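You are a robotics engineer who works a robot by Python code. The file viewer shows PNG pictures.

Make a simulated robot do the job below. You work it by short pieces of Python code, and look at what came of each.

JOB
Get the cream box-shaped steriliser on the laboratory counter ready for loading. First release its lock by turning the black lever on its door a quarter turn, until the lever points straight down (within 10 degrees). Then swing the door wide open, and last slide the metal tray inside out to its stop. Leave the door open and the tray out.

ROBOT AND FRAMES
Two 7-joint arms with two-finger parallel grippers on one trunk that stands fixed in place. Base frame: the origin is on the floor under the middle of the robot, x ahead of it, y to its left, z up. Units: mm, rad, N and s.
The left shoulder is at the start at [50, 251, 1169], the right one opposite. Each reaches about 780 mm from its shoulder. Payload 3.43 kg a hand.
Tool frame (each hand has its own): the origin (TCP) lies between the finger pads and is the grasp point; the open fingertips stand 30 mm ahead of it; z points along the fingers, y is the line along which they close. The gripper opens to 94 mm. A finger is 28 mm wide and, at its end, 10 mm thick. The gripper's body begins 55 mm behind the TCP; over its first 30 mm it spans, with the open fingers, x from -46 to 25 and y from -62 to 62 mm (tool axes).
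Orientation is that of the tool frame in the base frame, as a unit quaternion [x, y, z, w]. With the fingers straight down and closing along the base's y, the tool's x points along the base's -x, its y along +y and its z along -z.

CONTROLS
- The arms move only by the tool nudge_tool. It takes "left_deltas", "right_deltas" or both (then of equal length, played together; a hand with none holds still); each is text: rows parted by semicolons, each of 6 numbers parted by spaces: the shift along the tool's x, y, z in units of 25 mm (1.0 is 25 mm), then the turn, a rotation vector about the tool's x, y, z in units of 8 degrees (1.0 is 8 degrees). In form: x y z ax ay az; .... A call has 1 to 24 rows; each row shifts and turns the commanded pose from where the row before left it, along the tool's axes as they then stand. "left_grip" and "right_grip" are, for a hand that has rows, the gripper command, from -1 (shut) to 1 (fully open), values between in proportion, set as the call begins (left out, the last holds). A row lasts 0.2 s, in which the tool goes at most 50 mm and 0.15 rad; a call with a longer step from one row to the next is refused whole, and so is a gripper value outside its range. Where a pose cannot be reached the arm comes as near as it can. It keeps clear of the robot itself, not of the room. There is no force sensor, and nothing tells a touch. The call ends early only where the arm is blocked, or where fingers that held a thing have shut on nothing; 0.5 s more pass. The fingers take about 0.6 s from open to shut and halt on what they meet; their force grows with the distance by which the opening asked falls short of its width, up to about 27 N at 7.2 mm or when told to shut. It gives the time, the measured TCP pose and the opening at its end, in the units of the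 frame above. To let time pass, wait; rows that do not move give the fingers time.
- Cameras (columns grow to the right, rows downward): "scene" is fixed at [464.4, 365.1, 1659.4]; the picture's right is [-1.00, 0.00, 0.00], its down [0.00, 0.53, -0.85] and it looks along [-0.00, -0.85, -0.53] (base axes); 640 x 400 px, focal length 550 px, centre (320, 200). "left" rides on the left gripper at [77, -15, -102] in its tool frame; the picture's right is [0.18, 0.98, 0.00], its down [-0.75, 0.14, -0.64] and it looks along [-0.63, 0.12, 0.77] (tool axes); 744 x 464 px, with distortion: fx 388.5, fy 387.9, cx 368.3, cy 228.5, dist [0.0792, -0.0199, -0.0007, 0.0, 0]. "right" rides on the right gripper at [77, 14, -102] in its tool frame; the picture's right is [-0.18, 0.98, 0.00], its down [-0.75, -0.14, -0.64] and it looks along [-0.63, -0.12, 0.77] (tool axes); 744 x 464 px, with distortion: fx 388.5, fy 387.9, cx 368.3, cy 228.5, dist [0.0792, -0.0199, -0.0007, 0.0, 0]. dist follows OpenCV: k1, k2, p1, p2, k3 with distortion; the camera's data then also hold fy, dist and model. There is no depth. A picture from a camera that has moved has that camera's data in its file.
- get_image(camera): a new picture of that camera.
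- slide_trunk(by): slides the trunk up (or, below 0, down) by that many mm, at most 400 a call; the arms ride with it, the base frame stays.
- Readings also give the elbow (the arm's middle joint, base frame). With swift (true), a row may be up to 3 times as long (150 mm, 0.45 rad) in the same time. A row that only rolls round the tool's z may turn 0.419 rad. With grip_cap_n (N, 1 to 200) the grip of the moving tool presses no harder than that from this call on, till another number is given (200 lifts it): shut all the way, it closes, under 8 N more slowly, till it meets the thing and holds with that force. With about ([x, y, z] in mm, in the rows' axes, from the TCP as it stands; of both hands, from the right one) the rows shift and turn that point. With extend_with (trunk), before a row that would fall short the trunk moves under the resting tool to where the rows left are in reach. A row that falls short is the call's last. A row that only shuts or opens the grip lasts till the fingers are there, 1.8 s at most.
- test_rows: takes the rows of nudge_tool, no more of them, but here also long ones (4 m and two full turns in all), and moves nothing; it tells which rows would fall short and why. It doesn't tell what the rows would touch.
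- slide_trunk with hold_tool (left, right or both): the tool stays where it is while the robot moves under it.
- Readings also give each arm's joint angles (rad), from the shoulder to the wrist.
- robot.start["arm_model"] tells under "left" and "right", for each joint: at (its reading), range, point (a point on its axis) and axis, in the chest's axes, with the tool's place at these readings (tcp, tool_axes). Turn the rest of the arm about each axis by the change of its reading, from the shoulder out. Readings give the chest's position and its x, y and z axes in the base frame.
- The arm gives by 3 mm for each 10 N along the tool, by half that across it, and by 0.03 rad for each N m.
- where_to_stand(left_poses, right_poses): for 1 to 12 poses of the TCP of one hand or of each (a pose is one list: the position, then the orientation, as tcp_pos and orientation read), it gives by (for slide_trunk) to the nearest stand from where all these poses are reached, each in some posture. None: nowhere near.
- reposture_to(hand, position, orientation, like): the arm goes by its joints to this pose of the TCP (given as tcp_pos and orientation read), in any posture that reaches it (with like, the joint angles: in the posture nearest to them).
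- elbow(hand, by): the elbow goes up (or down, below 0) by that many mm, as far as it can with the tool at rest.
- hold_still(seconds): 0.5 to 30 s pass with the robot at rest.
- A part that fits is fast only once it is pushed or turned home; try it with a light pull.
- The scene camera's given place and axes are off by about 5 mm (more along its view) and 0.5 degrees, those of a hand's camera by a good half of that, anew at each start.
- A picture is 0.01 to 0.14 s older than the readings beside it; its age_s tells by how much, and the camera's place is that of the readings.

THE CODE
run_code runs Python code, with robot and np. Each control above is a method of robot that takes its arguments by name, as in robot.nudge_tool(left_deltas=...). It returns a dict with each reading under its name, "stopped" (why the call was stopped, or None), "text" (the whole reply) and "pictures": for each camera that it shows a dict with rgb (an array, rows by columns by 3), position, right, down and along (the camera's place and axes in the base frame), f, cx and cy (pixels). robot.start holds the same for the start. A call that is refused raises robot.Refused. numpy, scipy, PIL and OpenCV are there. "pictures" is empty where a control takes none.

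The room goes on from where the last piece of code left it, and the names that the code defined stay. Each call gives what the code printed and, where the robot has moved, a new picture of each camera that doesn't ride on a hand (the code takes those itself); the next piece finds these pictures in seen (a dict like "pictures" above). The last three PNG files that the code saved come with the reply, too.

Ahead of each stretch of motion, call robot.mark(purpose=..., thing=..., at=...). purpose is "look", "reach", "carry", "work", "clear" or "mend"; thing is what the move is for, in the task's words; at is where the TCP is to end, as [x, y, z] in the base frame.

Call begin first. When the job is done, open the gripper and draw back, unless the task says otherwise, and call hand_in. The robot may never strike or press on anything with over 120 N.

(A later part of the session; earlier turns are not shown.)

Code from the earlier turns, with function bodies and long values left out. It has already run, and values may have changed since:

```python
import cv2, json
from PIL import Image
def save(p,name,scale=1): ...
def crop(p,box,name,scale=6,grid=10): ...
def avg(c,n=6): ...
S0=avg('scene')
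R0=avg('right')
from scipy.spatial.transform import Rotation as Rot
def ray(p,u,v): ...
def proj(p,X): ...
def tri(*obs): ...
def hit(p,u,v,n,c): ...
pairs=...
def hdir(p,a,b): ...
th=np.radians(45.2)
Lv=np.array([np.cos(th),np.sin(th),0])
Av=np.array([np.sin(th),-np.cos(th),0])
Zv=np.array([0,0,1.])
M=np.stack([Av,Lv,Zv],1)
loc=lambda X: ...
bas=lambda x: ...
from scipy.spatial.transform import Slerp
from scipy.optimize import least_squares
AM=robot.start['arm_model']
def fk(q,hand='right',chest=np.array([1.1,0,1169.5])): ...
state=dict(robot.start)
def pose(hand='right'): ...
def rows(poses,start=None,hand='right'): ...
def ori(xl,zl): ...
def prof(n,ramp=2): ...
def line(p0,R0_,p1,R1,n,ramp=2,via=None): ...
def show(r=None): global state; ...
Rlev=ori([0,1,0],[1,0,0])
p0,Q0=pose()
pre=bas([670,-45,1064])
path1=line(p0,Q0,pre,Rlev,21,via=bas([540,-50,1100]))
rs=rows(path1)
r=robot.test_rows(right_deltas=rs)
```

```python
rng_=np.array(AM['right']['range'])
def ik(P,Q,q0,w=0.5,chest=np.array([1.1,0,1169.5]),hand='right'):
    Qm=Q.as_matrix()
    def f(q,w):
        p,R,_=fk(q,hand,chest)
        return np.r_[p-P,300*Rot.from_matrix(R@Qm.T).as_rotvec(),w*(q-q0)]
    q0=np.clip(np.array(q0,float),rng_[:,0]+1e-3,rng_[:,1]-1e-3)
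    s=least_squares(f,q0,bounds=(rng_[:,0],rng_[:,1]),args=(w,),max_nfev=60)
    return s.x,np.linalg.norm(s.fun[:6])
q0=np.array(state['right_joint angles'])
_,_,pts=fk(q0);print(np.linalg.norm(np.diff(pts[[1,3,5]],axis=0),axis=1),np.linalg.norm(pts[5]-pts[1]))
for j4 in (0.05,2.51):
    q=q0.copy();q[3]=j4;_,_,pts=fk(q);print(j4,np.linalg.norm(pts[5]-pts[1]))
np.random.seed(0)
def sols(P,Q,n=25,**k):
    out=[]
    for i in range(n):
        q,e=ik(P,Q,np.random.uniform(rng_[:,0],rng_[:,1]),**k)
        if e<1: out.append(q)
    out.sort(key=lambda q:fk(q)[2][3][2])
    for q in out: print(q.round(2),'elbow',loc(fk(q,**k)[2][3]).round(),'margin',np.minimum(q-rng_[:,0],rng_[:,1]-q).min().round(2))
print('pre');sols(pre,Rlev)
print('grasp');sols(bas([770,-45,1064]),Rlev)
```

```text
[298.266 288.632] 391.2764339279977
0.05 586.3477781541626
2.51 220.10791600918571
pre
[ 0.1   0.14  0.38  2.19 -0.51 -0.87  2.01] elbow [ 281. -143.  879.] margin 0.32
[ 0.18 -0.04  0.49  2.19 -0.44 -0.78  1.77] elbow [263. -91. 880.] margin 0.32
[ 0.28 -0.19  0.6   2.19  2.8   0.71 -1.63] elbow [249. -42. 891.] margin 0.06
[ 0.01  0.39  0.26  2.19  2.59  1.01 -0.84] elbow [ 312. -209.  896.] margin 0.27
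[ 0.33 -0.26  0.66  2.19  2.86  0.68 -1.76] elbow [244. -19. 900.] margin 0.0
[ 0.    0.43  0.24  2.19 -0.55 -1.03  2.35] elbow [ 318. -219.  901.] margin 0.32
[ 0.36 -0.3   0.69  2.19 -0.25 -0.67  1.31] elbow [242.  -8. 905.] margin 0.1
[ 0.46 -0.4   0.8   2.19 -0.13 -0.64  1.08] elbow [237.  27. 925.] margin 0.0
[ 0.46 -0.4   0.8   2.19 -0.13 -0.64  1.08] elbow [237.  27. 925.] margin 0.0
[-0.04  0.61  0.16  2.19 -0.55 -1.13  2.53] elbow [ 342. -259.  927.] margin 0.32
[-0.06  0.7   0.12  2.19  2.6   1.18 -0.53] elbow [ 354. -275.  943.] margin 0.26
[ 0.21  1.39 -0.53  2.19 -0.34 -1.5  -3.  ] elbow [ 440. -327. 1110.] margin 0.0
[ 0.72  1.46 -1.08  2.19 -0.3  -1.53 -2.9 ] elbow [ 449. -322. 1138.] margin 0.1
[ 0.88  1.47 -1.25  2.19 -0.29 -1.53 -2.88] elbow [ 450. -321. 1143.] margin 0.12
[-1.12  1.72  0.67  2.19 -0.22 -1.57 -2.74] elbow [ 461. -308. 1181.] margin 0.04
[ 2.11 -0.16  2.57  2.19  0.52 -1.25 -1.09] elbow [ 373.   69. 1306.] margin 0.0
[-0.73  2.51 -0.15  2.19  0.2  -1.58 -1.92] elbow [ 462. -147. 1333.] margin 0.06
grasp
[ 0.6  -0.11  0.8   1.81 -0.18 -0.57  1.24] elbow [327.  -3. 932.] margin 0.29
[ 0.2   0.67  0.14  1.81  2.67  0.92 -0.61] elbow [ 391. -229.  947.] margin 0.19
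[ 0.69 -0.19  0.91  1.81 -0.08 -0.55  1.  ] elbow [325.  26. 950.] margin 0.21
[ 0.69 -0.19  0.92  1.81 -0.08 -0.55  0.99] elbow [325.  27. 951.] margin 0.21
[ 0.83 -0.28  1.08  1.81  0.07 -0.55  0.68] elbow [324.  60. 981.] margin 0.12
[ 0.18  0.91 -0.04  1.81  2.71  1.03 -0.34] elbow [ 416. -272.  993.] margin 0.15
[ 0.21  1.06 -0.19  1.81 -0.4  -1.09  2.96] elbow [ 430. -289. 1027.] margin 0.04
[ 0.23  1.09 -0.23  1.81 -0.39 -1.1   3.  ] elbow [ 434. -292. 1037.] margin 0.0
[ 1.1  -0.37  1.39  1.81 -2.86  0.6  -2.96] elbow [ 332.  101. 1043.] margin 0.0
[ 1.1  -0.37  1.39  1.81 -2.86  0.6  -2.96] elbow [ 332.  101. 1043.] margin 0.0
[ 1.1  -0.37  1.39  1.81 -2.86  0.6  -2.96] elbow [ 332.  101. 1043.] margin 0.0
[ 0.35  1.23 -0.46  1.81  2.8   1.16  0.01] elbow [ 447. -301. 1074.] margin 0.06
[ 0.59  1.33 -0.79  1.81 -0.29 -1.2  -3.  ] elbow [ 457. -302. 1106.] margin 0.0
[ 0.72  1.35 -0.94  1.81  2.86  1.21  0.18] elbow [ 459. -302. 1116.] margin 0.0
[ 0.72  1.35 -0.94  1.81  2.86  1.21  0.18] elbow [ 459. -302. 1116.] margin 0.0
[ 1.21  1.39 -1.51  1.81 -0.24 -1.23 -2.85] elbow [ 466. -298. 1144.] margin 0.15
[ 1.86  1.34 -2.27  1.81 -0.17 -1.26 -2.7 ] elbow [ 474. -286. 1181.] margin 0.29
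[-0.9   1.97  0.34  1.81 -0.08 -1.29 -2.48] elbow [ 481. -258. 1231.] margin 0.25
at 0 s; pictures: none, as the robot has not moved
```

```python
Rlev=ori([0,-1,0],[1,0,0]); Rdn=ori([0,0,-1],[1,0,0])
def wline(p0,Q0,p1,Q1,n,ramp=2,bulge=np.zeros(3),off=190):
    w0=p0-Q0.apply([0,0,off]);w1=p1-Q1.apply([0,0,off])
    return [(w+Q.apply([0,0,off]),Q) for w,Q in line(w0,Q0,w1,Q1,n,ramp,via=(w0+w1)/2+bulge)]
pre=bas([690,-52,1064])
path1=wline(p0,Q0,pre,Rlev,15,bulge=bas([70,0,0]))
rs=rows(path1);print(rows.mx)
print(robot.test_rows(right_deltas=rs)['text'])
q=q0.copy()
for P,Q in path1:
    q,e=ik(P,Q,q);print(loc(P).round(),q.round(2),round(e,1),loc(fk(q)[2][3]).round())
g=bas([768,-52,1064]);hub=bas([768,22,1064])
def arc(p,Q,c,axis,angs,k=1.):
    return [(c+Rot.from_rotvec(axis*a).apply(p-c),Rot.from_rotvec(axis*a*k)*Q) for a in angs]
full=path1+[(g,Rlev)]+arc(g,Rlev,hub,Av,np.radians([15,30,45,60,75,90]))
print(loc(full[-1][0]))
print(robot.test_rows(right_deltas=rows(full))['text'])
```

```text
[np.float64(48.46314698656885), np.float64(0.13236501133465647)]
right hand would fall short: row 14 (row 14: joint 2, 5 at its end (1 is at the shoulder); short by 4.0 mm and 0.052 rad; another posture of the arm reaches the last pose; with extend_with the robot looks for a place from which the rows are in reach)
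[ 413.  -60. 1301.] [ 0.12  2.21  0.69  1.85 -0.67  2.   -2.48] 0.0 [ 371. -311. 1358.]
[ 439.  -65. 1280.] [ 0.11  2.16  0.66  1.9  -0.82  1.99 -2.54] 0.0 [ 381. -315. 1345.]
[ 477.  -72. 1251.] [ 0.09  2.08  0.61  1.98 -1.03  1.96 -2.64] 0.0 [ 394. -321. 1326.]
[ 513.  -77. 1224.] [ 0.08  2.01  0.54  2.04 -1.25  1.92 -2.72] 0.0 [ 404. -325. 1307.]
[ 546.  -82. 1200.] [ 0.07  1.95  0.47  2.09 -1.46  1.87 -2.8 ] 0.0 [ 413. -329. 1289.]
[ 577.  -84. 1179.] [ 0.06  1.89  0.39  2.13 -1.68  1.81 -2.86] 0.0 [ 420. -332. 1271.]
[ 605.  -86. 1159.] [ 0.04  1.83  0.31  2.16 -1.9   1.75 -2.9 ] 0.0 [ 425. -334. 1253.]
[ 629.  -85. 1142.] [ 0.03  1.79  0.22  2.19 -2.11  1.68 -2.93] 0.0 [ 430. -336. 1238.]
[ 650.  -83. 1127.] [ 0.01  1.75  0.13  2.2  -2.32  1.61 -2.94] 0.0 [ 433. -336. 1226.]
[ 666.  -80. 1113.] [-0.05  1.74  0.07  2.2  -2.52  1.54 -2.91] 0.0 [ 436. -334. 1220.]
[ 679.  -75. 1100.] [-0.16  1.75  0.05  2.2  -2.72  1.48 -2.84] 0.0 [ 440. -330. 1220.]
[ 687.  -69. 1088.] [-0.32  1.94 -0.02  2.18 -2.86  1.41 -2.59] 0.0 [ 446. -303. 1265.]
[ 691.  -61. 1076.] [-0.58  2.49 -0.22  2.16 -2.86  1.36 -1.96] 0.0 [ 446. -172. 1354.]
[ 691.  -55. 1068.] [-0.7   2.57 -0.2   2.14 -2.86  1.44 -1.87] 7.6 [ 453. -137. 1346.]
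[ 690.  -52. 1064.] [-0.75  2.57 -0.17  2.12 -2.86  1.5  -1.88] 13.4 [ 459. -130. 1338.]
[768.  22. 990.]
right hand would fall short: row 14, 15, 16, 17, 18, 19, 20, 22 (row 14: joint 2, 5 at its end (1 is at the shoulder); short by 4.0 mm and 0.052 rad; another posture of the arm reaches the last pose; with extend_with the robot looks for a place from which the rows are in reach)
at 0 s; pictures: scene
```

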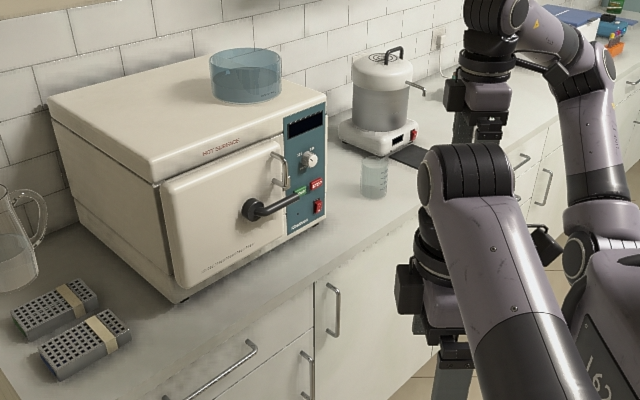

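```python
for like in ([0.0,0.65,0.15,2.1,-0.55,-1.1,-0.6],[0.0,0.95,0.0,2.1,-0.5,-1.2,-0.3]):
    qg,e=ik(pre,Rlev,like);print(qg,e)
    for t in np.linspace(0,1,11):
        q=q0+(qg-q0)*t;p,R,pts=fk(q)
        d=(pre-p0)/np.linalg.norm(pre-p0);v=p-p0
        print(loc(p).round(),'z',loc(R[:,2]).round(2),'wrist',loc(pts[5]).round(),'elbow',loc(pts[3]).round(),round(np.linalg.norm(v-d*(v@d))))
print('left',loc(state['left_tcp_pos']),loc(state['left_elbow']))
qg,e=ik(pre,Rlev,[0.0,0.65,0.15,2.1,-0.55,-1.1,-0.6]);q=qg
hb=bas([772,-42,1135]);hinge=bas([852,195,1135])
seq=full[15:]+[(hb,Rdn)]+arc(hb,Rdn,hinge,-Zv,np.radians(np.arange(10,131,10)),0.45)
for P,Q in seq:
    q,e=ik(P,Q,q);pts=fk(q)[2];print(loc(P).round(),q.round(2),round(e,1),loc(pts[3]).round(),loc(pts[5]).round())
```

```text
[-0.029  0.651  0.185  2.131 -0.509 -1.091 -0.59 ] 0.00013604206879089196
[ 400.  -57. 1312.] z [ 0. -0. -1.] wrist [ 400.  -57. 1502.] elbow [ 366. -308. 1365.] 0
[ 421.  -11. 1293.] z [-0.12  0.35 -0.93] wrist [ 445.  -78. 1469.] elbow [ 391. -323. 1326.] 45
[ 443.   30. 1291.] z [-0.21  0.65 -0.73] wrist [ 483.  -94. 1429.] elbow [ 412. -333. 1284.] 87
[ 470.   60. 1300.] z [-0.23  0.87 -0.43] wrist [ 514. -106. 1383.] elbow [ 426. -340. 1238.] 121
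[ 508.   75. 1313.] z [-0.15  0.98 -0.1 ] wrist [ 536. -112. 1333.] elbow [ 434. -341. 1190.] 148
[ 553.   73. 1319.] z [0.02 0.98 0.2 ] wrist [ 550. -113. 1281.] elbow [ 436. -339. 1142.] 166
[ 603.   57. 1308.] z [0.25 0.87 0.41] wrist [ 555. -109. 1230.] elbow [ 431. -332. 1094.] 171
[ 650.   30. 1277.] z [0.52 0.69 0.51] wrist [ 552. -100. 1181.] elbow [ 420. -320. 1048.] 160
[ 686.   -1. 1222.] z [0.76 0.46 0.46] wrist [ 541.  -88. 1136.] elbow [ 402. -305. 1006.] 129
[ 701.  -30. 1149.] z [0.94 0.22 0.27] wrist [ 523.  -71. 1096.] elbow [ 379. -286.  967.] 75
[ 690.  -52. 1064.] z [ 1. -0.  0.] wrist [ 500.  -52. 1064.] elbow [ 352. -263.  935.] 0
[-0.077  0.943  0.046  2.131 -0.467 -1.234 -0.298] 0.00022302834051433207
[ 400.  -57. 1312.] z [ 0. -0. -1.] wrist [ 400.  -57. 1502.] elbow [ 366. -308. 1365.] 0
[ 421.   -7. 1291.] z [-0.12  0.33 -0.94] wrist [ 443.  -70. 1469.] elbow [ 388. -319. 1334.] 50
[ 443.   38. 1286.] z [-0.19  0.63 -0.75] wrist [ 480.  -81. 1429.] elbow [ 407. -328. 1299.] 95
[ 472.   73. 1292.] z [-0.2   0.85 -0.49] wrist [ 510.  -89. 1385.] elbow [ 421. -335. 1262.] 132
[ 511.   92. 1301.] z [-0.11  0.98 -0.19] wrist [ 532.  -93. 1337.] elbow [ 431. -339. 1223.] 161
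[ 557.   95. 1303.] z [0.06 0.99 0.09] wrist [ 546.  -94. 1287.] elbow [ 436. -340. 1184.] 178
[ 607.   82. 1291.] z [0.29 0.91 0.29] wrist [ 552.  -92. 1237.] elbow [ 436. -339. 1143.] 181
[ 653.   56. 1260.] z [0.55 0.74 0.38] wrist [ 549.  -86. 1188.] elbow [ 431. -335. 1104.] 166
[ 687.   21. 1209.] z [0.78 0.52 0.36] wrist [ 539.  -77. 1142.] elbow [ 421. -329. 1065.] 132
[ 701.  -16. 1141.] z [0.94 0.26 0.22] wrist [ 523.  -66. 1100.] elbow [ 407. -320. 1028.] 75
[ 690.  -52. 1064.] z [ 1. -0.  0.] wrist [ 500.  -52. 1064.] elbow [ 388. -309.  994.] 0
left [ 255.774  226.231 1245.1  ] [  37.126  385.529 1331.8  ]
[ 768.  -52. 1064.] [ 0.17  0.71  0.15  1.82 -0.45 -0.93 -0.57] 0.0 [ 391. -242.  952.] [ 578.  -52. 1064.]
[ 768.  -49. 1045.] [ 0.17  0.58  0.21  1.8  -0.52 -0.84 -0.39] 0.0 [ 373. -217.  929.] [ 578.  -50. 1045.]
[ 768.  -42. 1027.] [ 0.19  0.44  0.27  1.76 -0.58 -0.75 -0.21] 0.0 [ 356. -186.  911.] [ 578.  -42. 1027.]
[ 768.  -30. 1012.] [ 0.24  0.31  0.33  1.72 -0.64 -0.66 -0.04] 0.0 [ 341. -150.  900.] [ 578.  -30. 1012.]
[ 768.  -15. 1000.] [ 0.29  0.17  0.4   1.67 -0.7  -0.57  0.13] 0.0 [ 327. -111.  895.] [ 578.  -15. 1000.]
[768.   3. 993.] [ 0.36  0.04  0.48  1.63 -0.75 -0.48  0.29] 0.0 [315. -71. 898.] [578.   3. 992.]
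[768.  22. 990.] [ 0.45 -0.08  0.57  1.59 -0.78 -0.39  0.43] 0.0 [306. -31. 909.] [578.  22. 990.]
[ 772.  -42. 1135.] [ 0.55  0.21  0.49  1.85 -0.34 -0.86  0.13] 0.0 [380. -76. 931.] [ 582.  -42. 1135.]
[ 732.  -25. 1135.] [ 0.53  0.06  0.44  1.97 -0.57 -0.91  0.19] 0.0 [350. -45. 923.] [ 543.  -10. 1135.]
[ 696.   -0. 1135.] [ 0.52 -0.07  0.36  2.03 -0.82 -0.95  0.27] 0.0 [319. -16. 921.] [ 508.   29. 1135.]
[ 664.   30. 1135.] [ 0.52 -0.18  0.25  2.02 -1.1  -0.99  0.4 ] 0.0 [294.   8. 924.] [ 479.   74. 1135.]
[ 638.   65. 1135.] [ 0.53 -0.26  0.13  1.95 -1.36 -1.08  0.55] 0.0 [278.  25. 931.] [ 458.  124. 1135.]
[ 619.  104. 1135.] [ 0.58 -0.3   0.04  1.8  -1.56 -1.2   0.7 ] 0.0 [274.  42. 943.] [ 443.  177. 1135.]
[ 607.  146. 1135.] [ 0.68 -0.34 -0.02  1.6  -1.7  -1.34  0.84] 0.0 [279.  63. 963.] [ 437.  232. 1135.]
[ 602.  189. 1135.] [ 0.81 -0.36 -0.03  1.32 -1.78 -1.49  0.99] 0.0 [292.  85. 993.] [ 440.  288. 1135.]
[ 605.  233. 1135.] [ 1.02 -0.37 -0.    0.92 -1.81 -1.65  1.17] 0.0 [ 312.  109. 1042.] [ 451.  344. 1135.]
[ 615.  275. 1135.] [ 1.44 -0.35  0.12  0.14 -1.73 -1.8   1.56] 10.9 [ 341.  127. 1152.] [ 464.  387. 1136.]
[ 632.  315. 1135.] [ 1.44 -0.35  0.09  0.14 -1.7  -1.8   1.56] 60.3 [ 340.  127. 1154.] [ 463.  388. 1139.]
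[ 657.  351. 1135.] [ 1.45 -0.35  0.08  0.14 -1.68 -1.79  1.55] 109.3 [ 343.  126. 1155.] [ 468.  386. 1141.]
[ 687.  383. 1135.] [ 1.45 -0.33  0.08  0.14 -1.68 -1.76  1.55] 157.0 [ 347.  124. 1156.] [ 477.  381. 1143.]
[ 722.  409. 1135.] [ 1.46 -0.3   0.03  0.14 -1.63 -1.74  1.55] 202.7 [ 354.  120. 1157.] [ 491.  374. 1145.]
at 0 s; pictures: none, as the robot has not moved
```

```python
robot.mark(purpose='reach',thing='black lever on the steriliser door',at=bas([768,-52,1064]).round().tolist())
r=robot.reposture_to(hand='right',position=pre.tolist(),orientation=Rlev.as_quat().tolist(),like=qg.tolist())
show(r)
R1=avg('right');S1=avg('scene')
save(R1,'a.png',2)
```

```text
time_s: 4.9
left_tcp_pos: [340.8, -19.7, 1245.1]
left_orientation: [-0.001, 1.0, 0.0, 0.001]
left_width: 93.9
left_joint angles: [2.131, 0.054, -1.335, 1.377, -1.04, 1.899, -1.658]
left_elbow: [297.5, 249.0, 1333.2]
right_tcp_pos: [452.6, -523.2, 1062.4]
right_orientation: [0.272, -0.652, 0.653, -0.273]
right_width: 93.9
right_joint angles: [0.017, 1.304, -0.262, 2.126, -0.365, -1.384, 0.059]
right_elbow: [70.7, -535.8, 1083.7]
trunk travel left (down, up): [-385.0, 47.0]
chest position: [-0.9, 0.1, 1169.7]
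chest axes: [[1.0, 0.0, 0.0], [0.0, 1.0, 0.0], [0.0, 0.0, 1.0]]
local tcp [ 689.816  -52.33  1062.4  ] axes x,y,z [[0.002, -1.0, -0.001], [0.002, 0.001, -1.0], [1.0, 0.002, 0.002]]
at 5 s; pictures: scene, a.png
```

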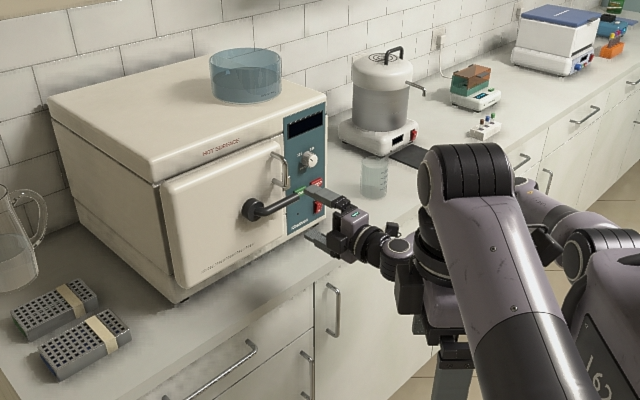

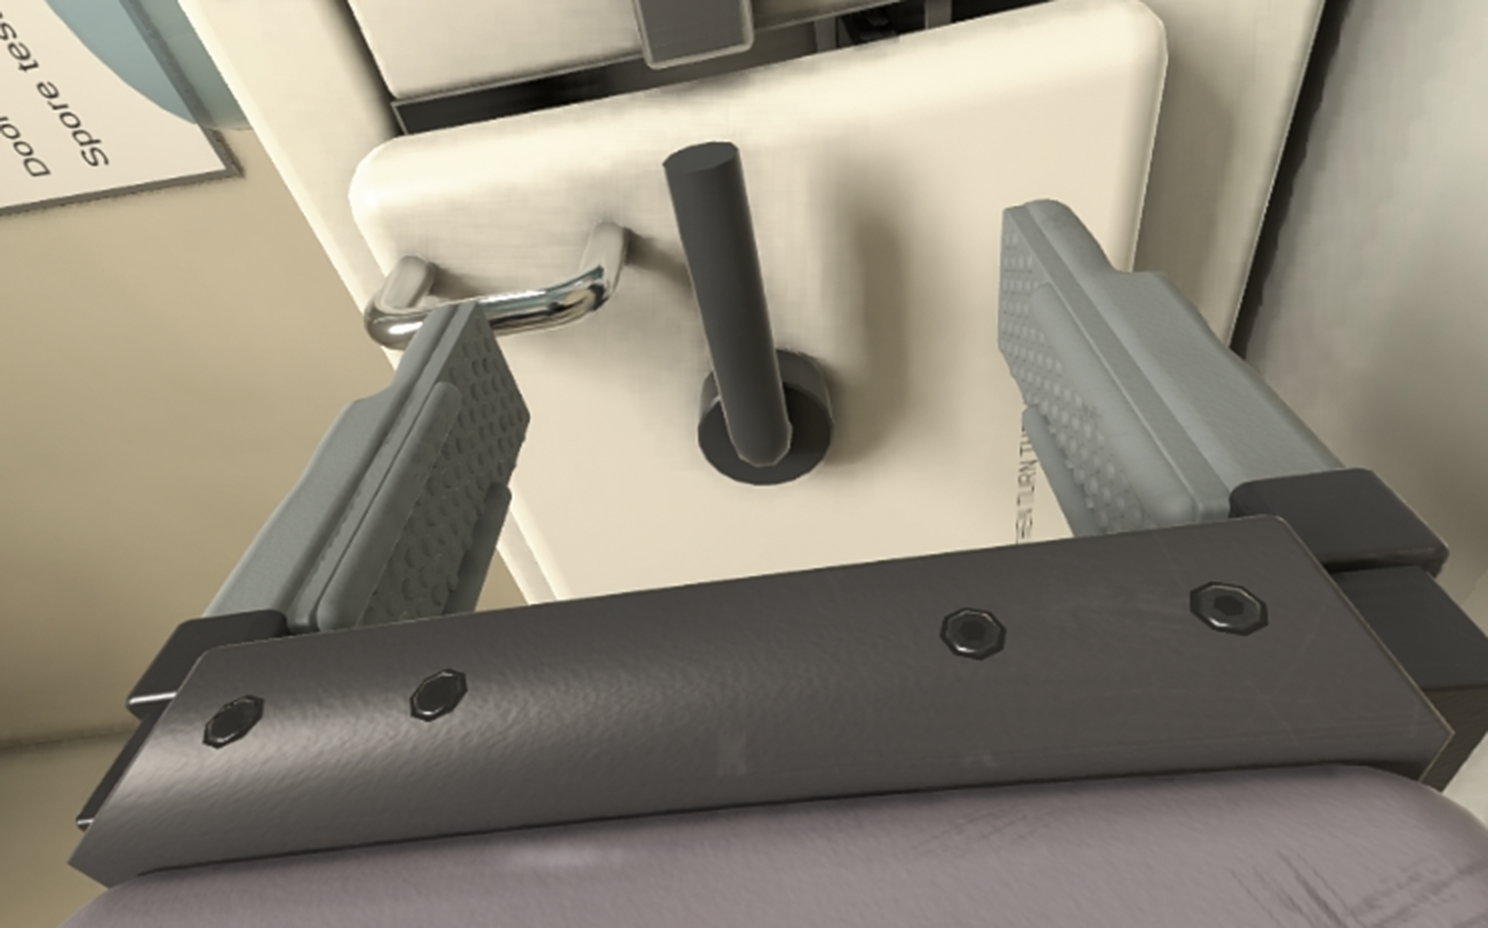

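```python
crop(R1,(170,0,470,260),'a.png',5)
crop(S1,(265,165,375,270),'b.png',10)
def rect(p,a,l0,l1,z0,z1,s=6):
    ls=np.arange(l0,l1,-1/s);zs=np.arange(z0,z1,-1/s);LL,ZZ=np.meshgrid(ls,zs)
    uv=proj(p,bas(np.stack([np.full(LL.size,a),LL.ravel(),ZZ.ravel()],1))).reshape(*LL.shape,2).astype(np.float32)
    return cv2.remap(np.asarray(p['rgb'],np.float32),uv[...,0],uv[...,1],cv2.INTER_CUBIC).clip(0,255).astype(np.uint8)
Image.fromarray(np.vstack([rect(p,828,180,-10,1005,945,7) for p in (S0,R0,R1)])).save('c.png')
```

```text
at 5 s; pictures: a.png, b.png, c.png
```

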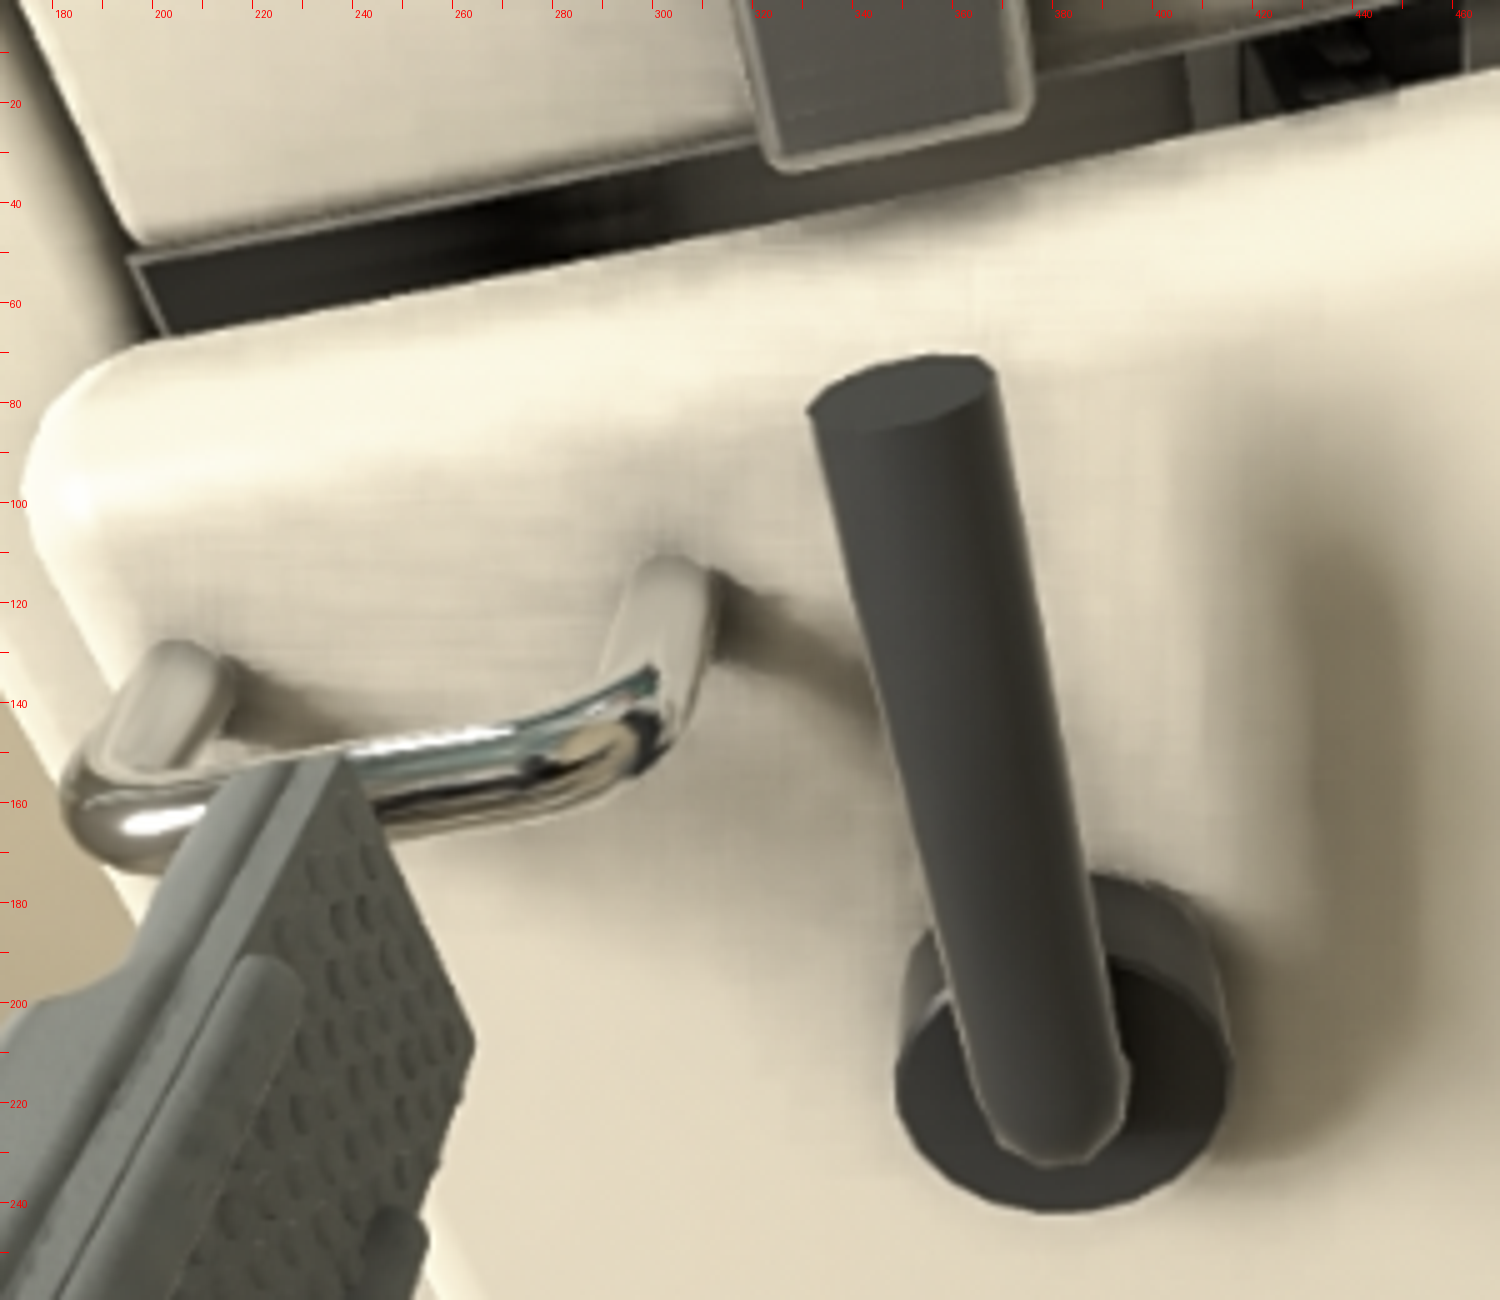

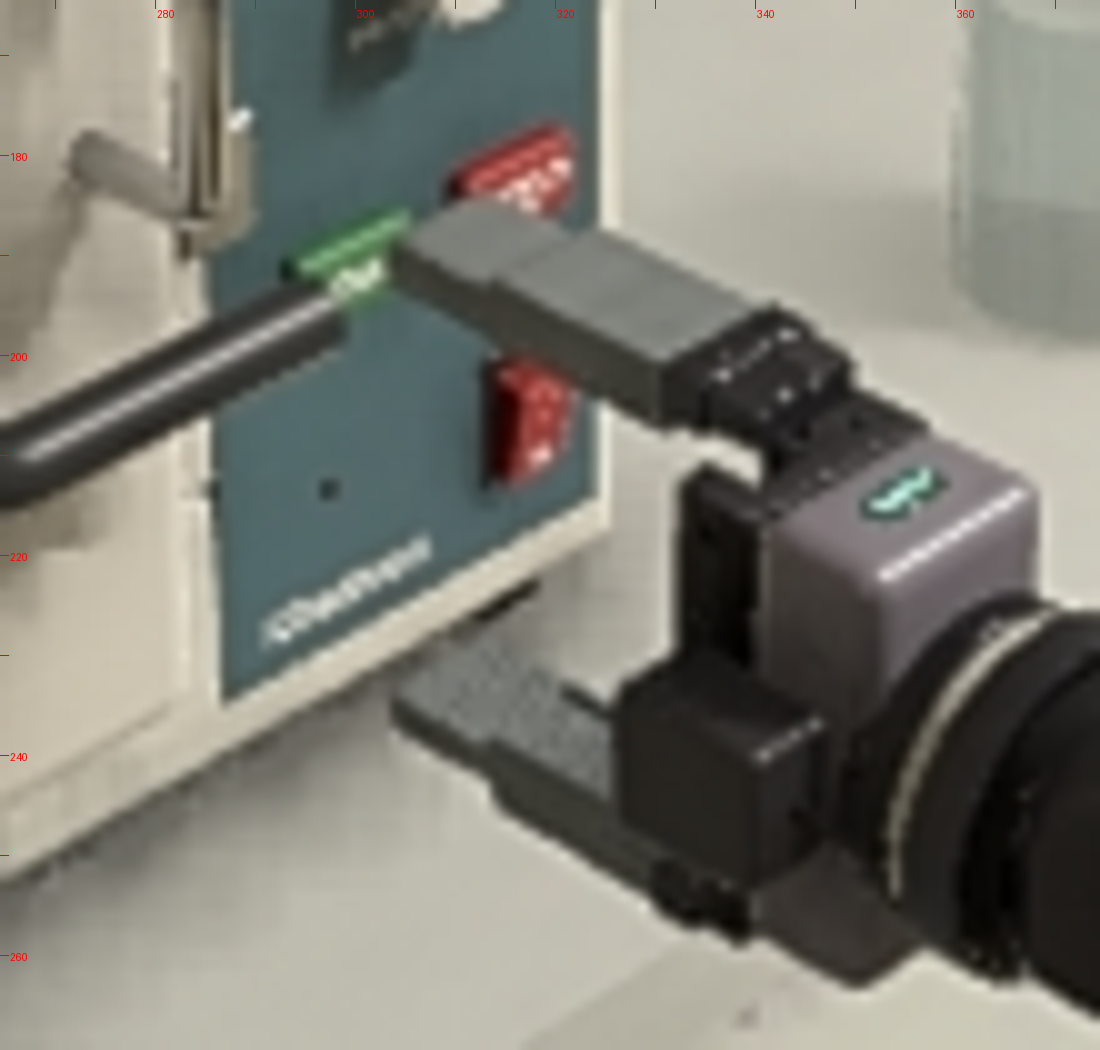

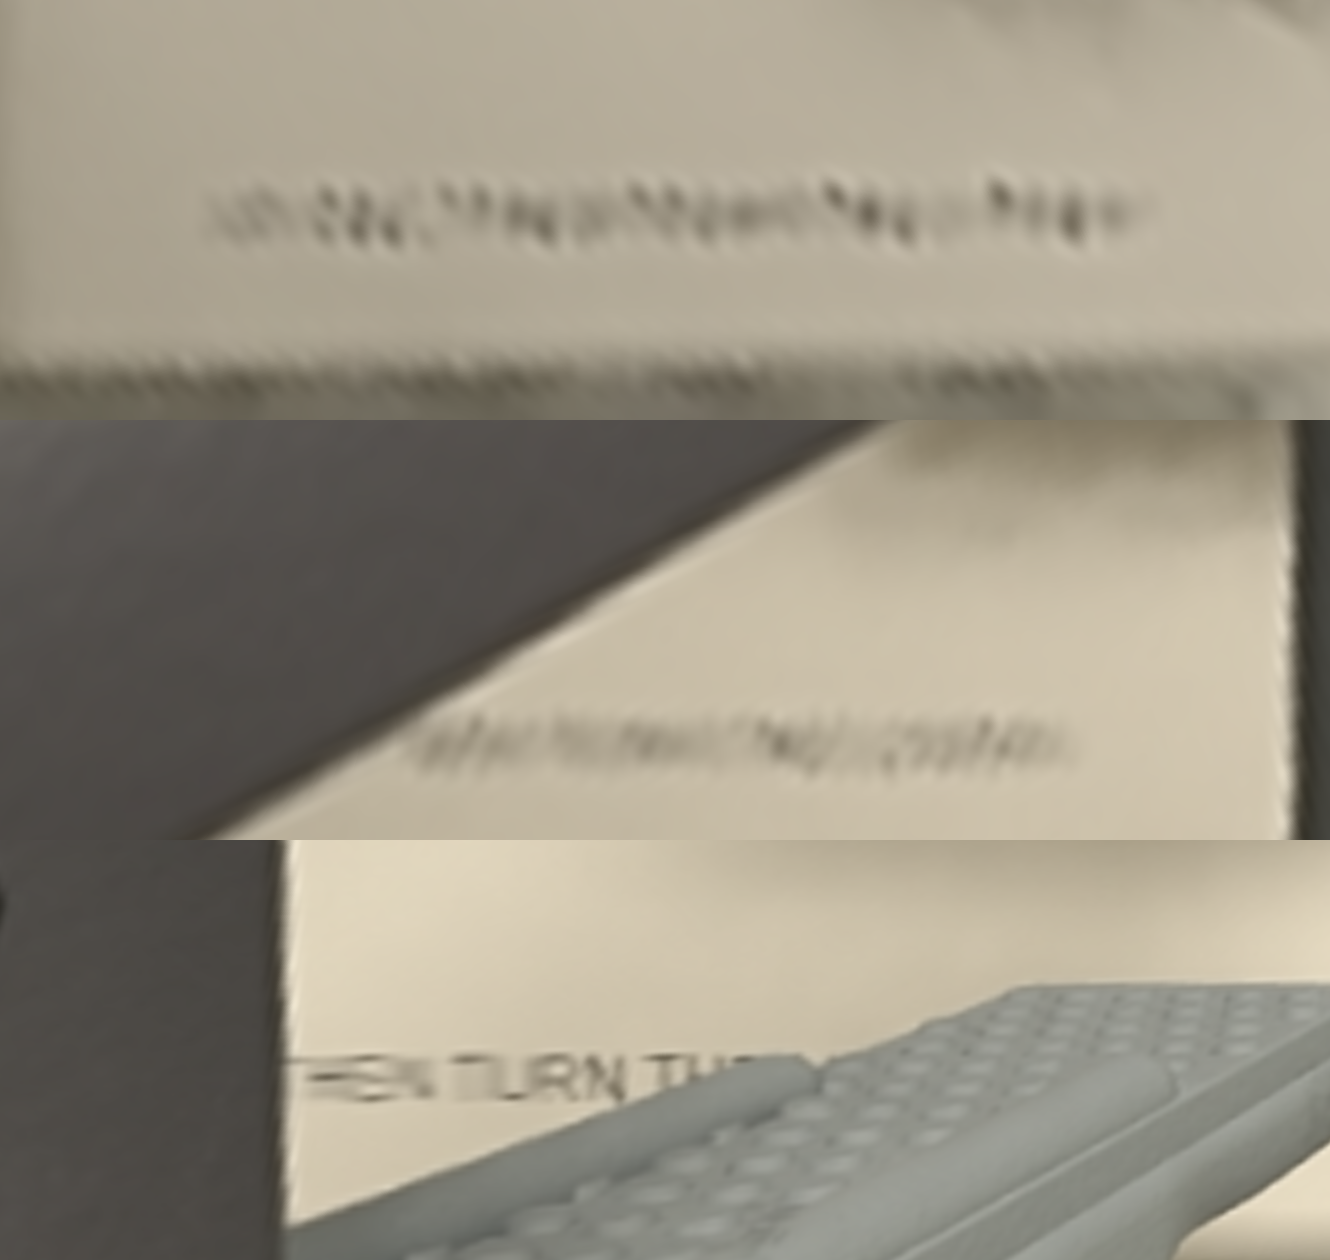

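```python
pR1,QR1=pose()
tip=lambda x,y,z=30:pR1+QR1.apply([x,y,z])
known=[('R',R1,tip(14,-47),(238,150.5)),('R',R1,tip(-14,-47),(264.5,208)),('R',R1,tip(14,47),(501.5,105)),('R',R1,tip(-14,47),(499,173)),
('S',S1,tip(-14,-47),(303.8,192.3)),('S',S1,tip(-14,47),(303.5,234)),('S',S1,tip(14,47),(313,228.5))]
for c,p,X,uv in known: print(c,proj(p,X)[0],uv)
obs={
'panel br':[('S',S0,(324,214)),('R',R0,(108.5,192))],
'stop':[('S',S0,(316.8,184.3)),('R',R0,(98.5,244))],
'knob':[('S',S0,(312.8,160)),('R',R0,(91.5,289))],
'switch O':[('S',S0,(318.7,209.5)),('R',R0,(121.5,208.3))],
'foot':[('S',S0,(315,224.5)),('R',R0,(129,192.5))],
'foot l':[('S',S0,(184,299.5)),('R',R0,(331.5,281.3))],
'cab':[('S',S0,(326.5,284)),('R',R0,(210.5,141.5))],
'drawer r':[('S',S0,(247.5,342)),('R',R0,(331.5,204))],
'lever tip':[('S',S0,(297.3,195.2)),('R',R1,(349.7,77.8))],
'hub face':[('S',S0,(255.2,211)),('R',R1,(382,216.5))],
'h top':[('S',S0,(271.3,153.2)),('R',R1,(206.5,134))],
'h bot':[('S',S0,(273.2,180)),('R',R1,(304,117.5))],
}
def corr(p,x):
    B=np.stack([p['right'],p['down'],p['along']],1);q=dict(p)
    B2=B@Rot.from_rotvec(x[3:]).as_matrix()
    q['position']=np.array(p['position'])+B@x[:3];q['right'],q['down'],q['along']=B2.T;return q
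def ba(obs,known):
    keys=list(obs);X0=np.array([tri(*[(p,*uv) for c,p,uv in obs[k]])[0] for k in keys])
    def f(x):
        cc={'S':x[:6],'R':x[6:12]};X=x[12:].reshape(-1,3);r=[x[:3]/[4,4,7],x[3:6]/np.radians(.4),x[6:9]/2.5,x[9:12]/np.radians(.3)]
        for k,Xk in zip(keys,X):
            for c,p,uv in obs[k]: r.append((proj(corr(p,cc[c]),Xk)[0]-uv)/(0.6 if c=='S' else 1.0))
        for c,p,Xk,uv in known: r.append((proj(corr(p,cc[c]),Xk)[0]-uv)/(0.8 if c=='S' else 2.5))
        return np.concatenate(r)
    s=least_squares(f,np.r_[np.zeros(12),X0.ravel()],x_scale=np.r_[[1]*3,[.003]*3,[1]*3,[.003]*3,np.ones(X0.size)])
    print('cost',s.cost,'S',s.x[:3],np.degrees(s.x[3:6]),'R',s.x[6:9],np.degrees(s.x[9:12]))
    C=np.linalg.inv(s.jac.T@s.jac)
    for i,k in enumerate(keys):
        j=12+3*i;print(k,loc(s.x[j:j+3]).round(1),np.sqrt(np.diag(M.T@C[j:j+3,j:j+3]@M)).round(1))
    return s.x[:6],s.x[6:12],dict(zip(keys,s.x[12:].reshape(-1,3)))
cS,cR,PT=ba(obs,known)
```

```text
R [239.402 154.185] (238, 150.5)
R [265.819 212.115] (264.5, 208)
R [493.714 109.814] (501.5, 105)
R [491.795 177.263] (499, 173)
S [307.646 197.352] (303.8, 192.3)
S [308.113 237.265] (303.5, 234)
S [317.898 231.548] (313, 228.5)
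cost 8.970614359787934 S [1.586 2.168 5.996] [-0.302  0.367  0.157] R [-1.181  0.973  3.406] [ 0.033  0.053 -0.102]
panel br [ 849.  -232.   910.7] [4.7 3.9 4.5]
stop [ 839.7 -197.2 1014.3] [4.1 3.2 3.3]
knob [ 824.3 -169.8 1092.3] [3.6 2.7 2.5]
switch O [ 838.2 -202.6  942.1] [4.3 3.5 4. ]
foot [ 861.4 -213.3  882.5] [4.9 3.9 4.7]
foot l [865.6 166.4 880.5] [4.7 2.2 4.3]
cab [ 757.4 -145.6  795.4] [4.  3.4 5.1]
drawer r [758.6  96.2 784.9] [4.  2.4 4.9]
lever tip [ 769.1  -68.4 1069.4] [1.6 0.7 0.6]
hub face [ 787.3   27.  1069.3] [1.3 1.2 0.8]
h top [ 807.   -38.4 1164.4] [1.4 0.9 1.1]
h bot [ 806.2  -38.8 1104.1] [1.5 0.9 0.8]
at 5 s; pictures: none, as the robot has not moved
```

```python
S0c=corr(S0,cS);R1c=corr(R1,cR);R0c=corr(R0,cR)
print('yaw',hdir(S0c,(282,131.5),(166,178.5)),hdir(S0c,(325,217.5),(177,303)),hdir(S0c,(150,183.5),(52,118.5)),hdir(S0c,(173,303),(80,221.5)))
print('bar',loc(hit(R1c,255,157,Lv,-38.6)),loc(hit(S0c,284.8,172,Lv,-38.6)))
print('counter edge',loc(hit(S0c,335,257,Zv,878)),loc(hit(R0c,420,273,Zv,878)))
p,Q=pose()
mid=bas([727,-59,1069.3])
path=line(p,Q,mid,Rlev,4,1)
g=bas([757,-59,1069.3]);hub=bas([757,27,1069.3])
print(robot.test_rows(right_deltas=rows(path+[(g,Rlev)]+arc(g,Rlev,hub,Av,np.radians([15,30,45,60,75,90]))))['text'])
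gw=lambda w: w/94*2-1
robot.mark(purpose='reach',thing='black lever on the steriliser door',at=g.round().tolist())
r=robot.nudge_tool(right_deltas=rows(path),right_grip=gw(32));show(r)
R2=avg('right');S2=avg('scene')
crop(R2,(150,0,550,320),'a.png',4);crop(S2,(235,135,355,250),'b.png',10)
```

```text
yaw 44.70021865198971 45.16891748466897 -44.97905167490945 -45.277651109549915
bar [ 767.547  -38.6   1125.249] [ 770.29   -38.6   1136.223]
counter edge [ 741.92  -156.858  878.   ] [745.817 299.016 878.   ]
every row is in reach
time_s: 6.3
left_tcp_pos: [340.9, -19.7, 1245.1]
left_orientation: [-0.001, 1.0, 0.0, 0.001]
left_width: 93.9
left_joint angles: [2.131, 0.054, -1.335, 1.377, -1.04, 1.899, -1.658]
left_elbow: [297.5, 249.0, 1333.2]
right_tcp_pos: [475.2, -554.9, 1070.7]
right_orientation: [0.271, -0.653, 0.653, -0.272]
right_width: 31.9
right_joint angles: [0.079, 1.3, -0.251, 2.004, -0.325, -1.265, 0.037]
right_elbow: [80.3, -537.5, 1088.4]
right joints allow a turn about the tool's z of: [4.887, -3.142]
trunk travel left (down, up): [-385.0, 47.0]
chest position: [-0.9, 0.1, 1169.7]
chest axes: [[1.0, 0.0, 0.0], [0.0, 1.0, 0.0], [0.0, 0.0, 1.0]]
local tcp [ 728.19   -58.899 1070.7  ] axes x,y,z [[-0.001, -1.0, -0.001], [0.001, 0.001, -1.0], [1.0, -0.001, 0.001]]
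at 6 s; pictures: scene, a.png, b.png
```

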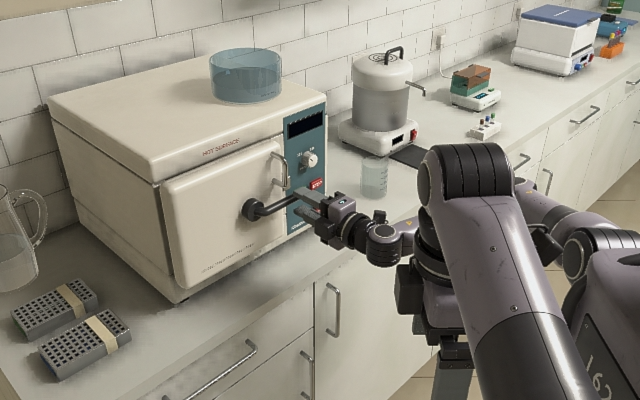

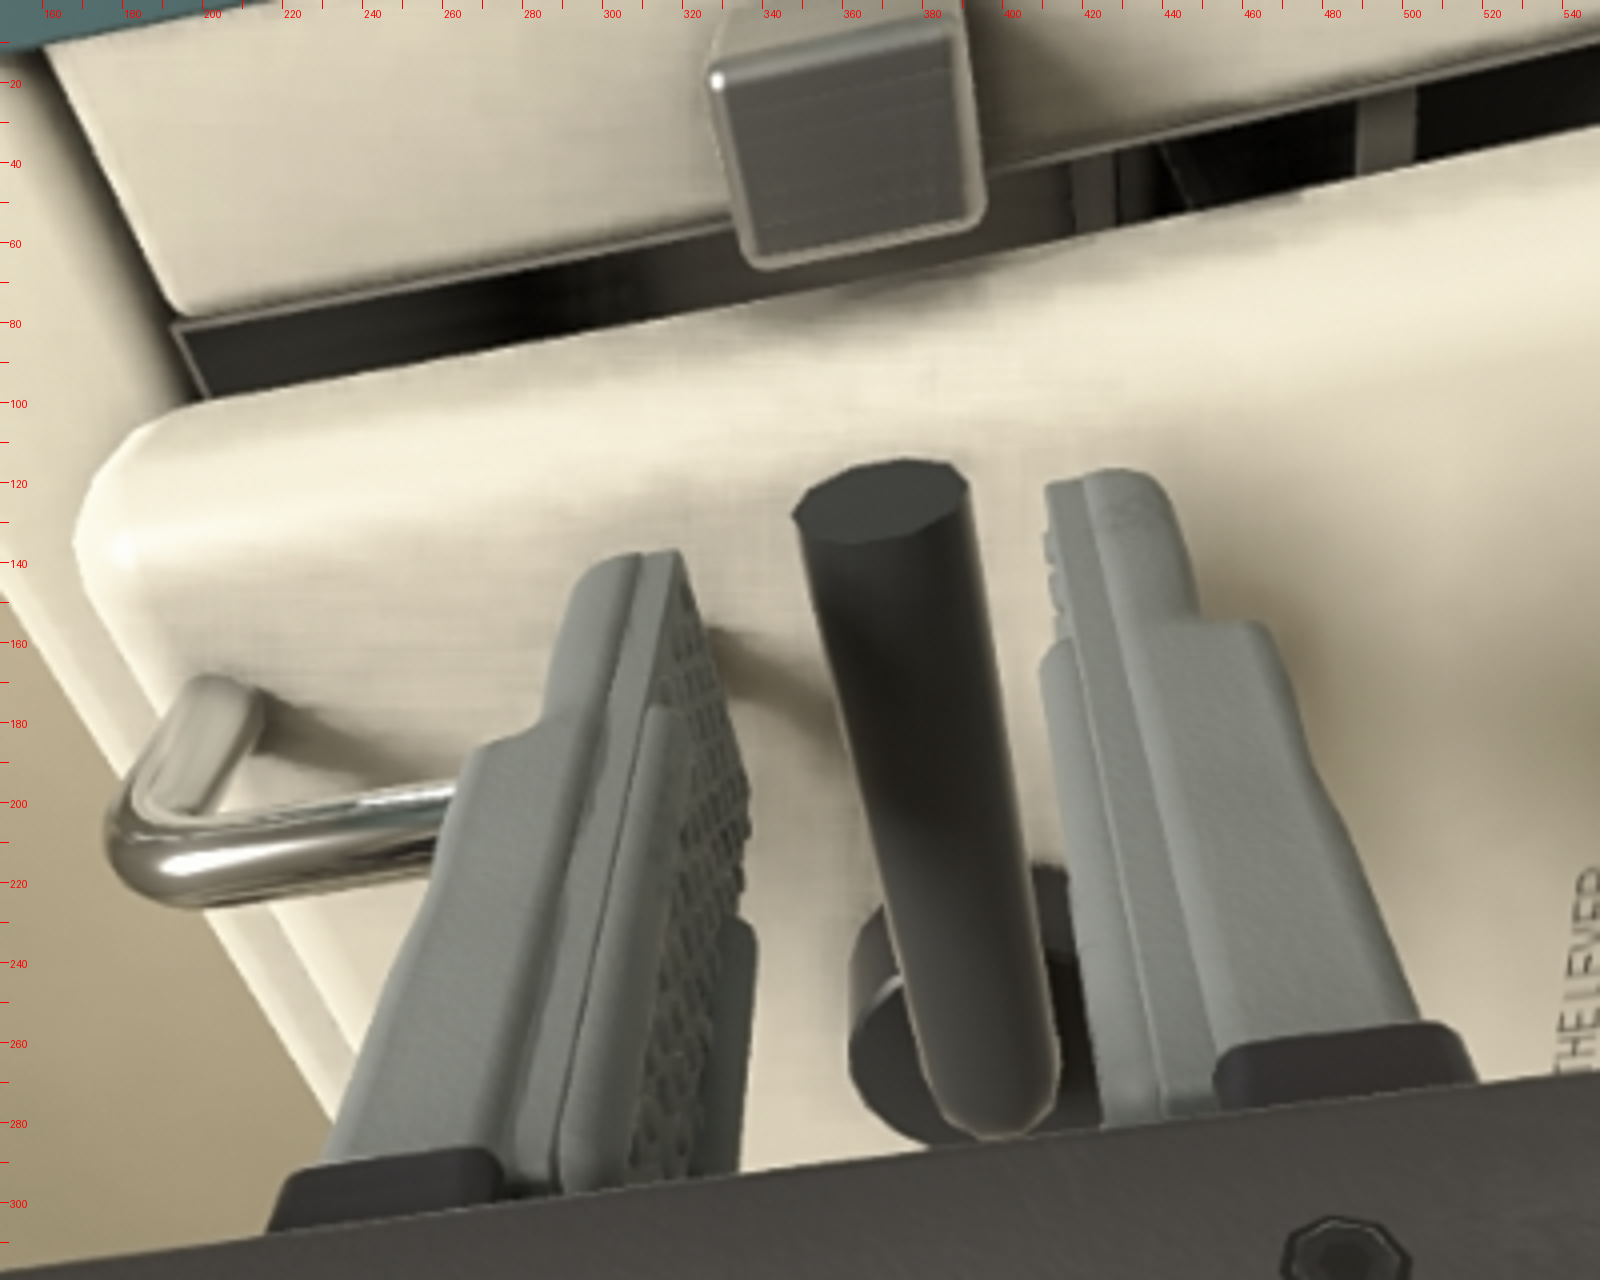

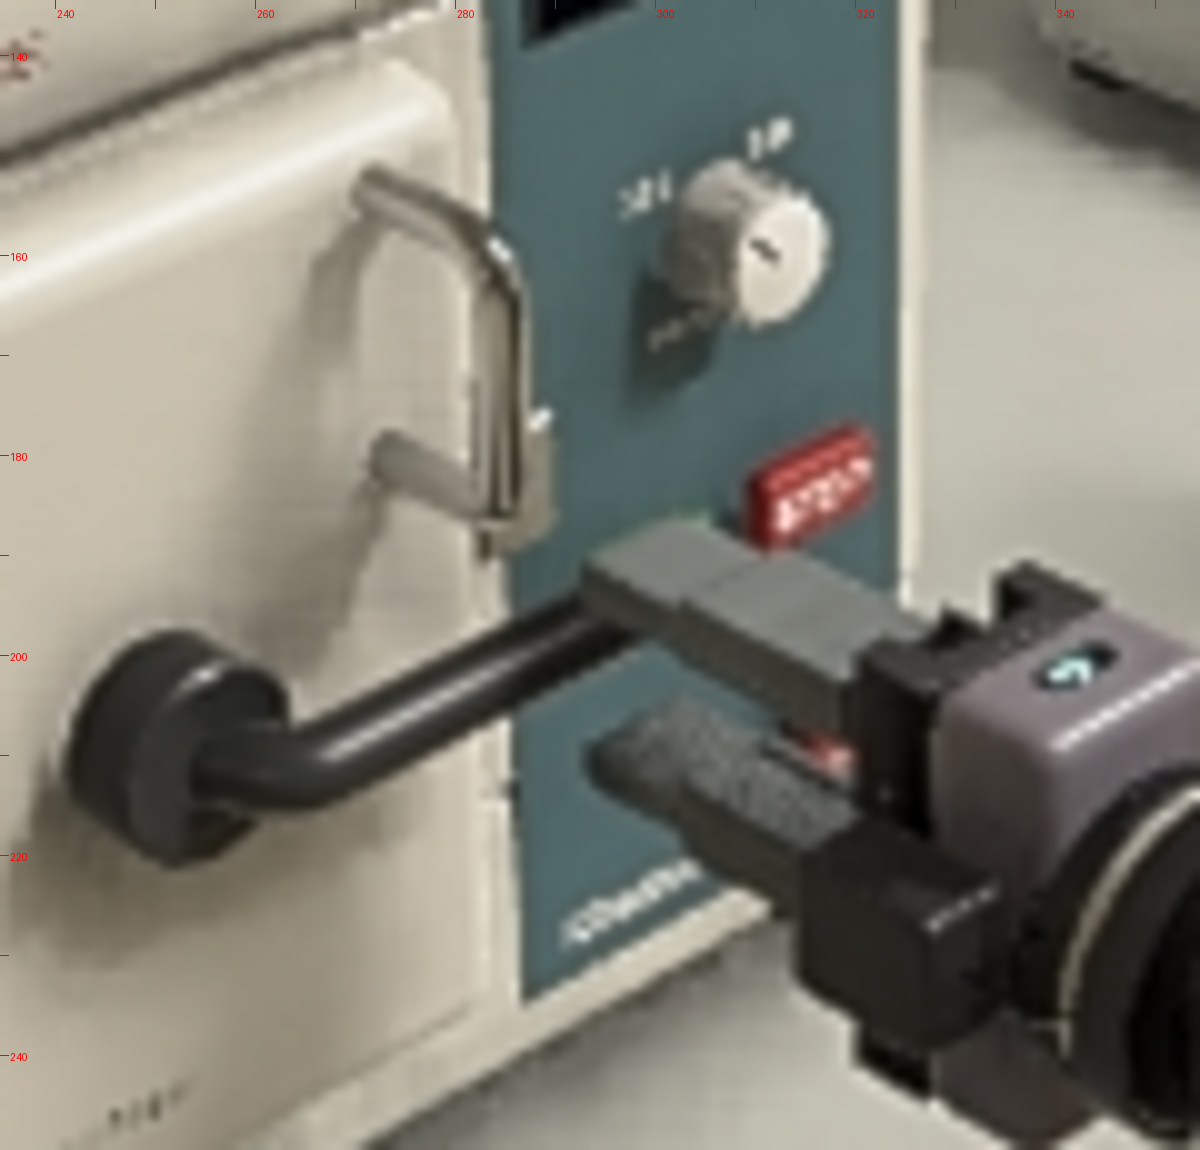

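```python
pR2,QR2=pose()
tip2=lambda x,y,z=30:pR2+QR2.apply([x,y,z])
known=[('R',R1,tip(14,-48),(238,150.5)),('R',R1,tip(-14,-48),(264.5,208)),('R',R1,tip(14,48),(501.5,105)),('R',R1,tip(-14,48),(499,173)),
('S',S1,tip(-14,-48),(303.8,192.3)),('S',S1,tip(-14,48),(303.5,234)),('S',S1,tip(14,48),(313,228.5)),
('R',R2,tip2(14,-17),(319,137)),('R',R2,tip2(14,17),(410.5,120.5)),
('S',S2,tip2(-14,-17),(292.7,194.8)),('S',S2,tip2(-14,17),(293,209.7)),('S',S2,tip2(14,17),(302.5,204))]
obs['lever tip']=obs['lever tip'][:2]+[('R',R2,(369.7,124.5))]
obs['h top']=obs['h top'][:2]+[('R',R2,(205,176))]
obs['liner']=[('R',R1,(195,51)),('R',R2,(192,81))]
obs['keeper a']=[('R',R1,(325.5,33)),('R',R2,(337,66))]
obs['keeper b']=[('R',R1,(375,23.5)),('R',R2,(395,54.5))]
cS,cR,PT=ba(obs,known)
S0c=corr(S0,cS);R1c=corr(R1,cR);R0c=corr(R0,cR);R2c=corr(R2,cR)
print('yaw',hdir(S0c,(282,131.5),(166,178.5)),hdir(S0c,(325,217.5),(177,303)),hdir(S0c,(150,183.5),(52,118.5)),hdir(S0c,(173,303),(80,221.5)))
lh=loc(PT['h top'])[1]
print('bar',loc(hit(R1c,255,157,Lv,lh)),loc(hit(R2c,240,209,Lv,lh)),loc(hit(S0c,284.8,172,Lv,lh)))
```

```text
cost 9.408456262873475 S [1.617 1.892 1.601] [-0.287  0.355  0.135] R [-0.997  1.742  1.3  ] [ 0.119  0.003 -0.118]
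panel br [ 851.3 -234.1  909.3] [4.6 3.8 4.4]
stop [ 841.8 -198.9 1013.7] [3.9 3.1 3.3]
knob [ 826.1 -171.1 1092.3] [3.5 2.7 2.5]
switch O [ 840.3 -204.4  940.9] [4.2 3.4 3.9]
foot [ 863.7 -215.3  880.8] [4.7 3.8 4.7]
foot l [867.6 166.7 878.8] [4.5 2.1 4.2]
cab [ 759.  -147.2  793.2] [3.8 3.2 5. ]
drawer r [760.   96.  782.8] [3.9 2.3 4.8]
lever tip [ 770.5  -68.7 1069.4] [1.3 0.7 0.5]
hub face [ 787.7   27.6 1069.5] [1.2 1.  0.8]
h top [ 807.4  -38.4 1165.6] [1.2 0.8 0.9]
h bot [ 807.   -38.8 1104.7] [1.4 0.8 0.7]
liner [ 861.2  -72.1 1175.1] [12.   3.   5.8]
keeper a [ 835.3  -73.7 1085.2] [9.4 2.6 1.4]
keeper b [ 836.4  -73.3 1055.6] [9.  2.5 0.6]
yaw 44.75497520332288 45.21177871202342 -44.958205086647375 -45.256245239067795
bar [ 767.992  -38.414 1126.104] [ 770.678  -38.414 1136.253] [ 770.758  -38.414 1136.965]
at 6 s; pictures: none, as the robot has not moved
```

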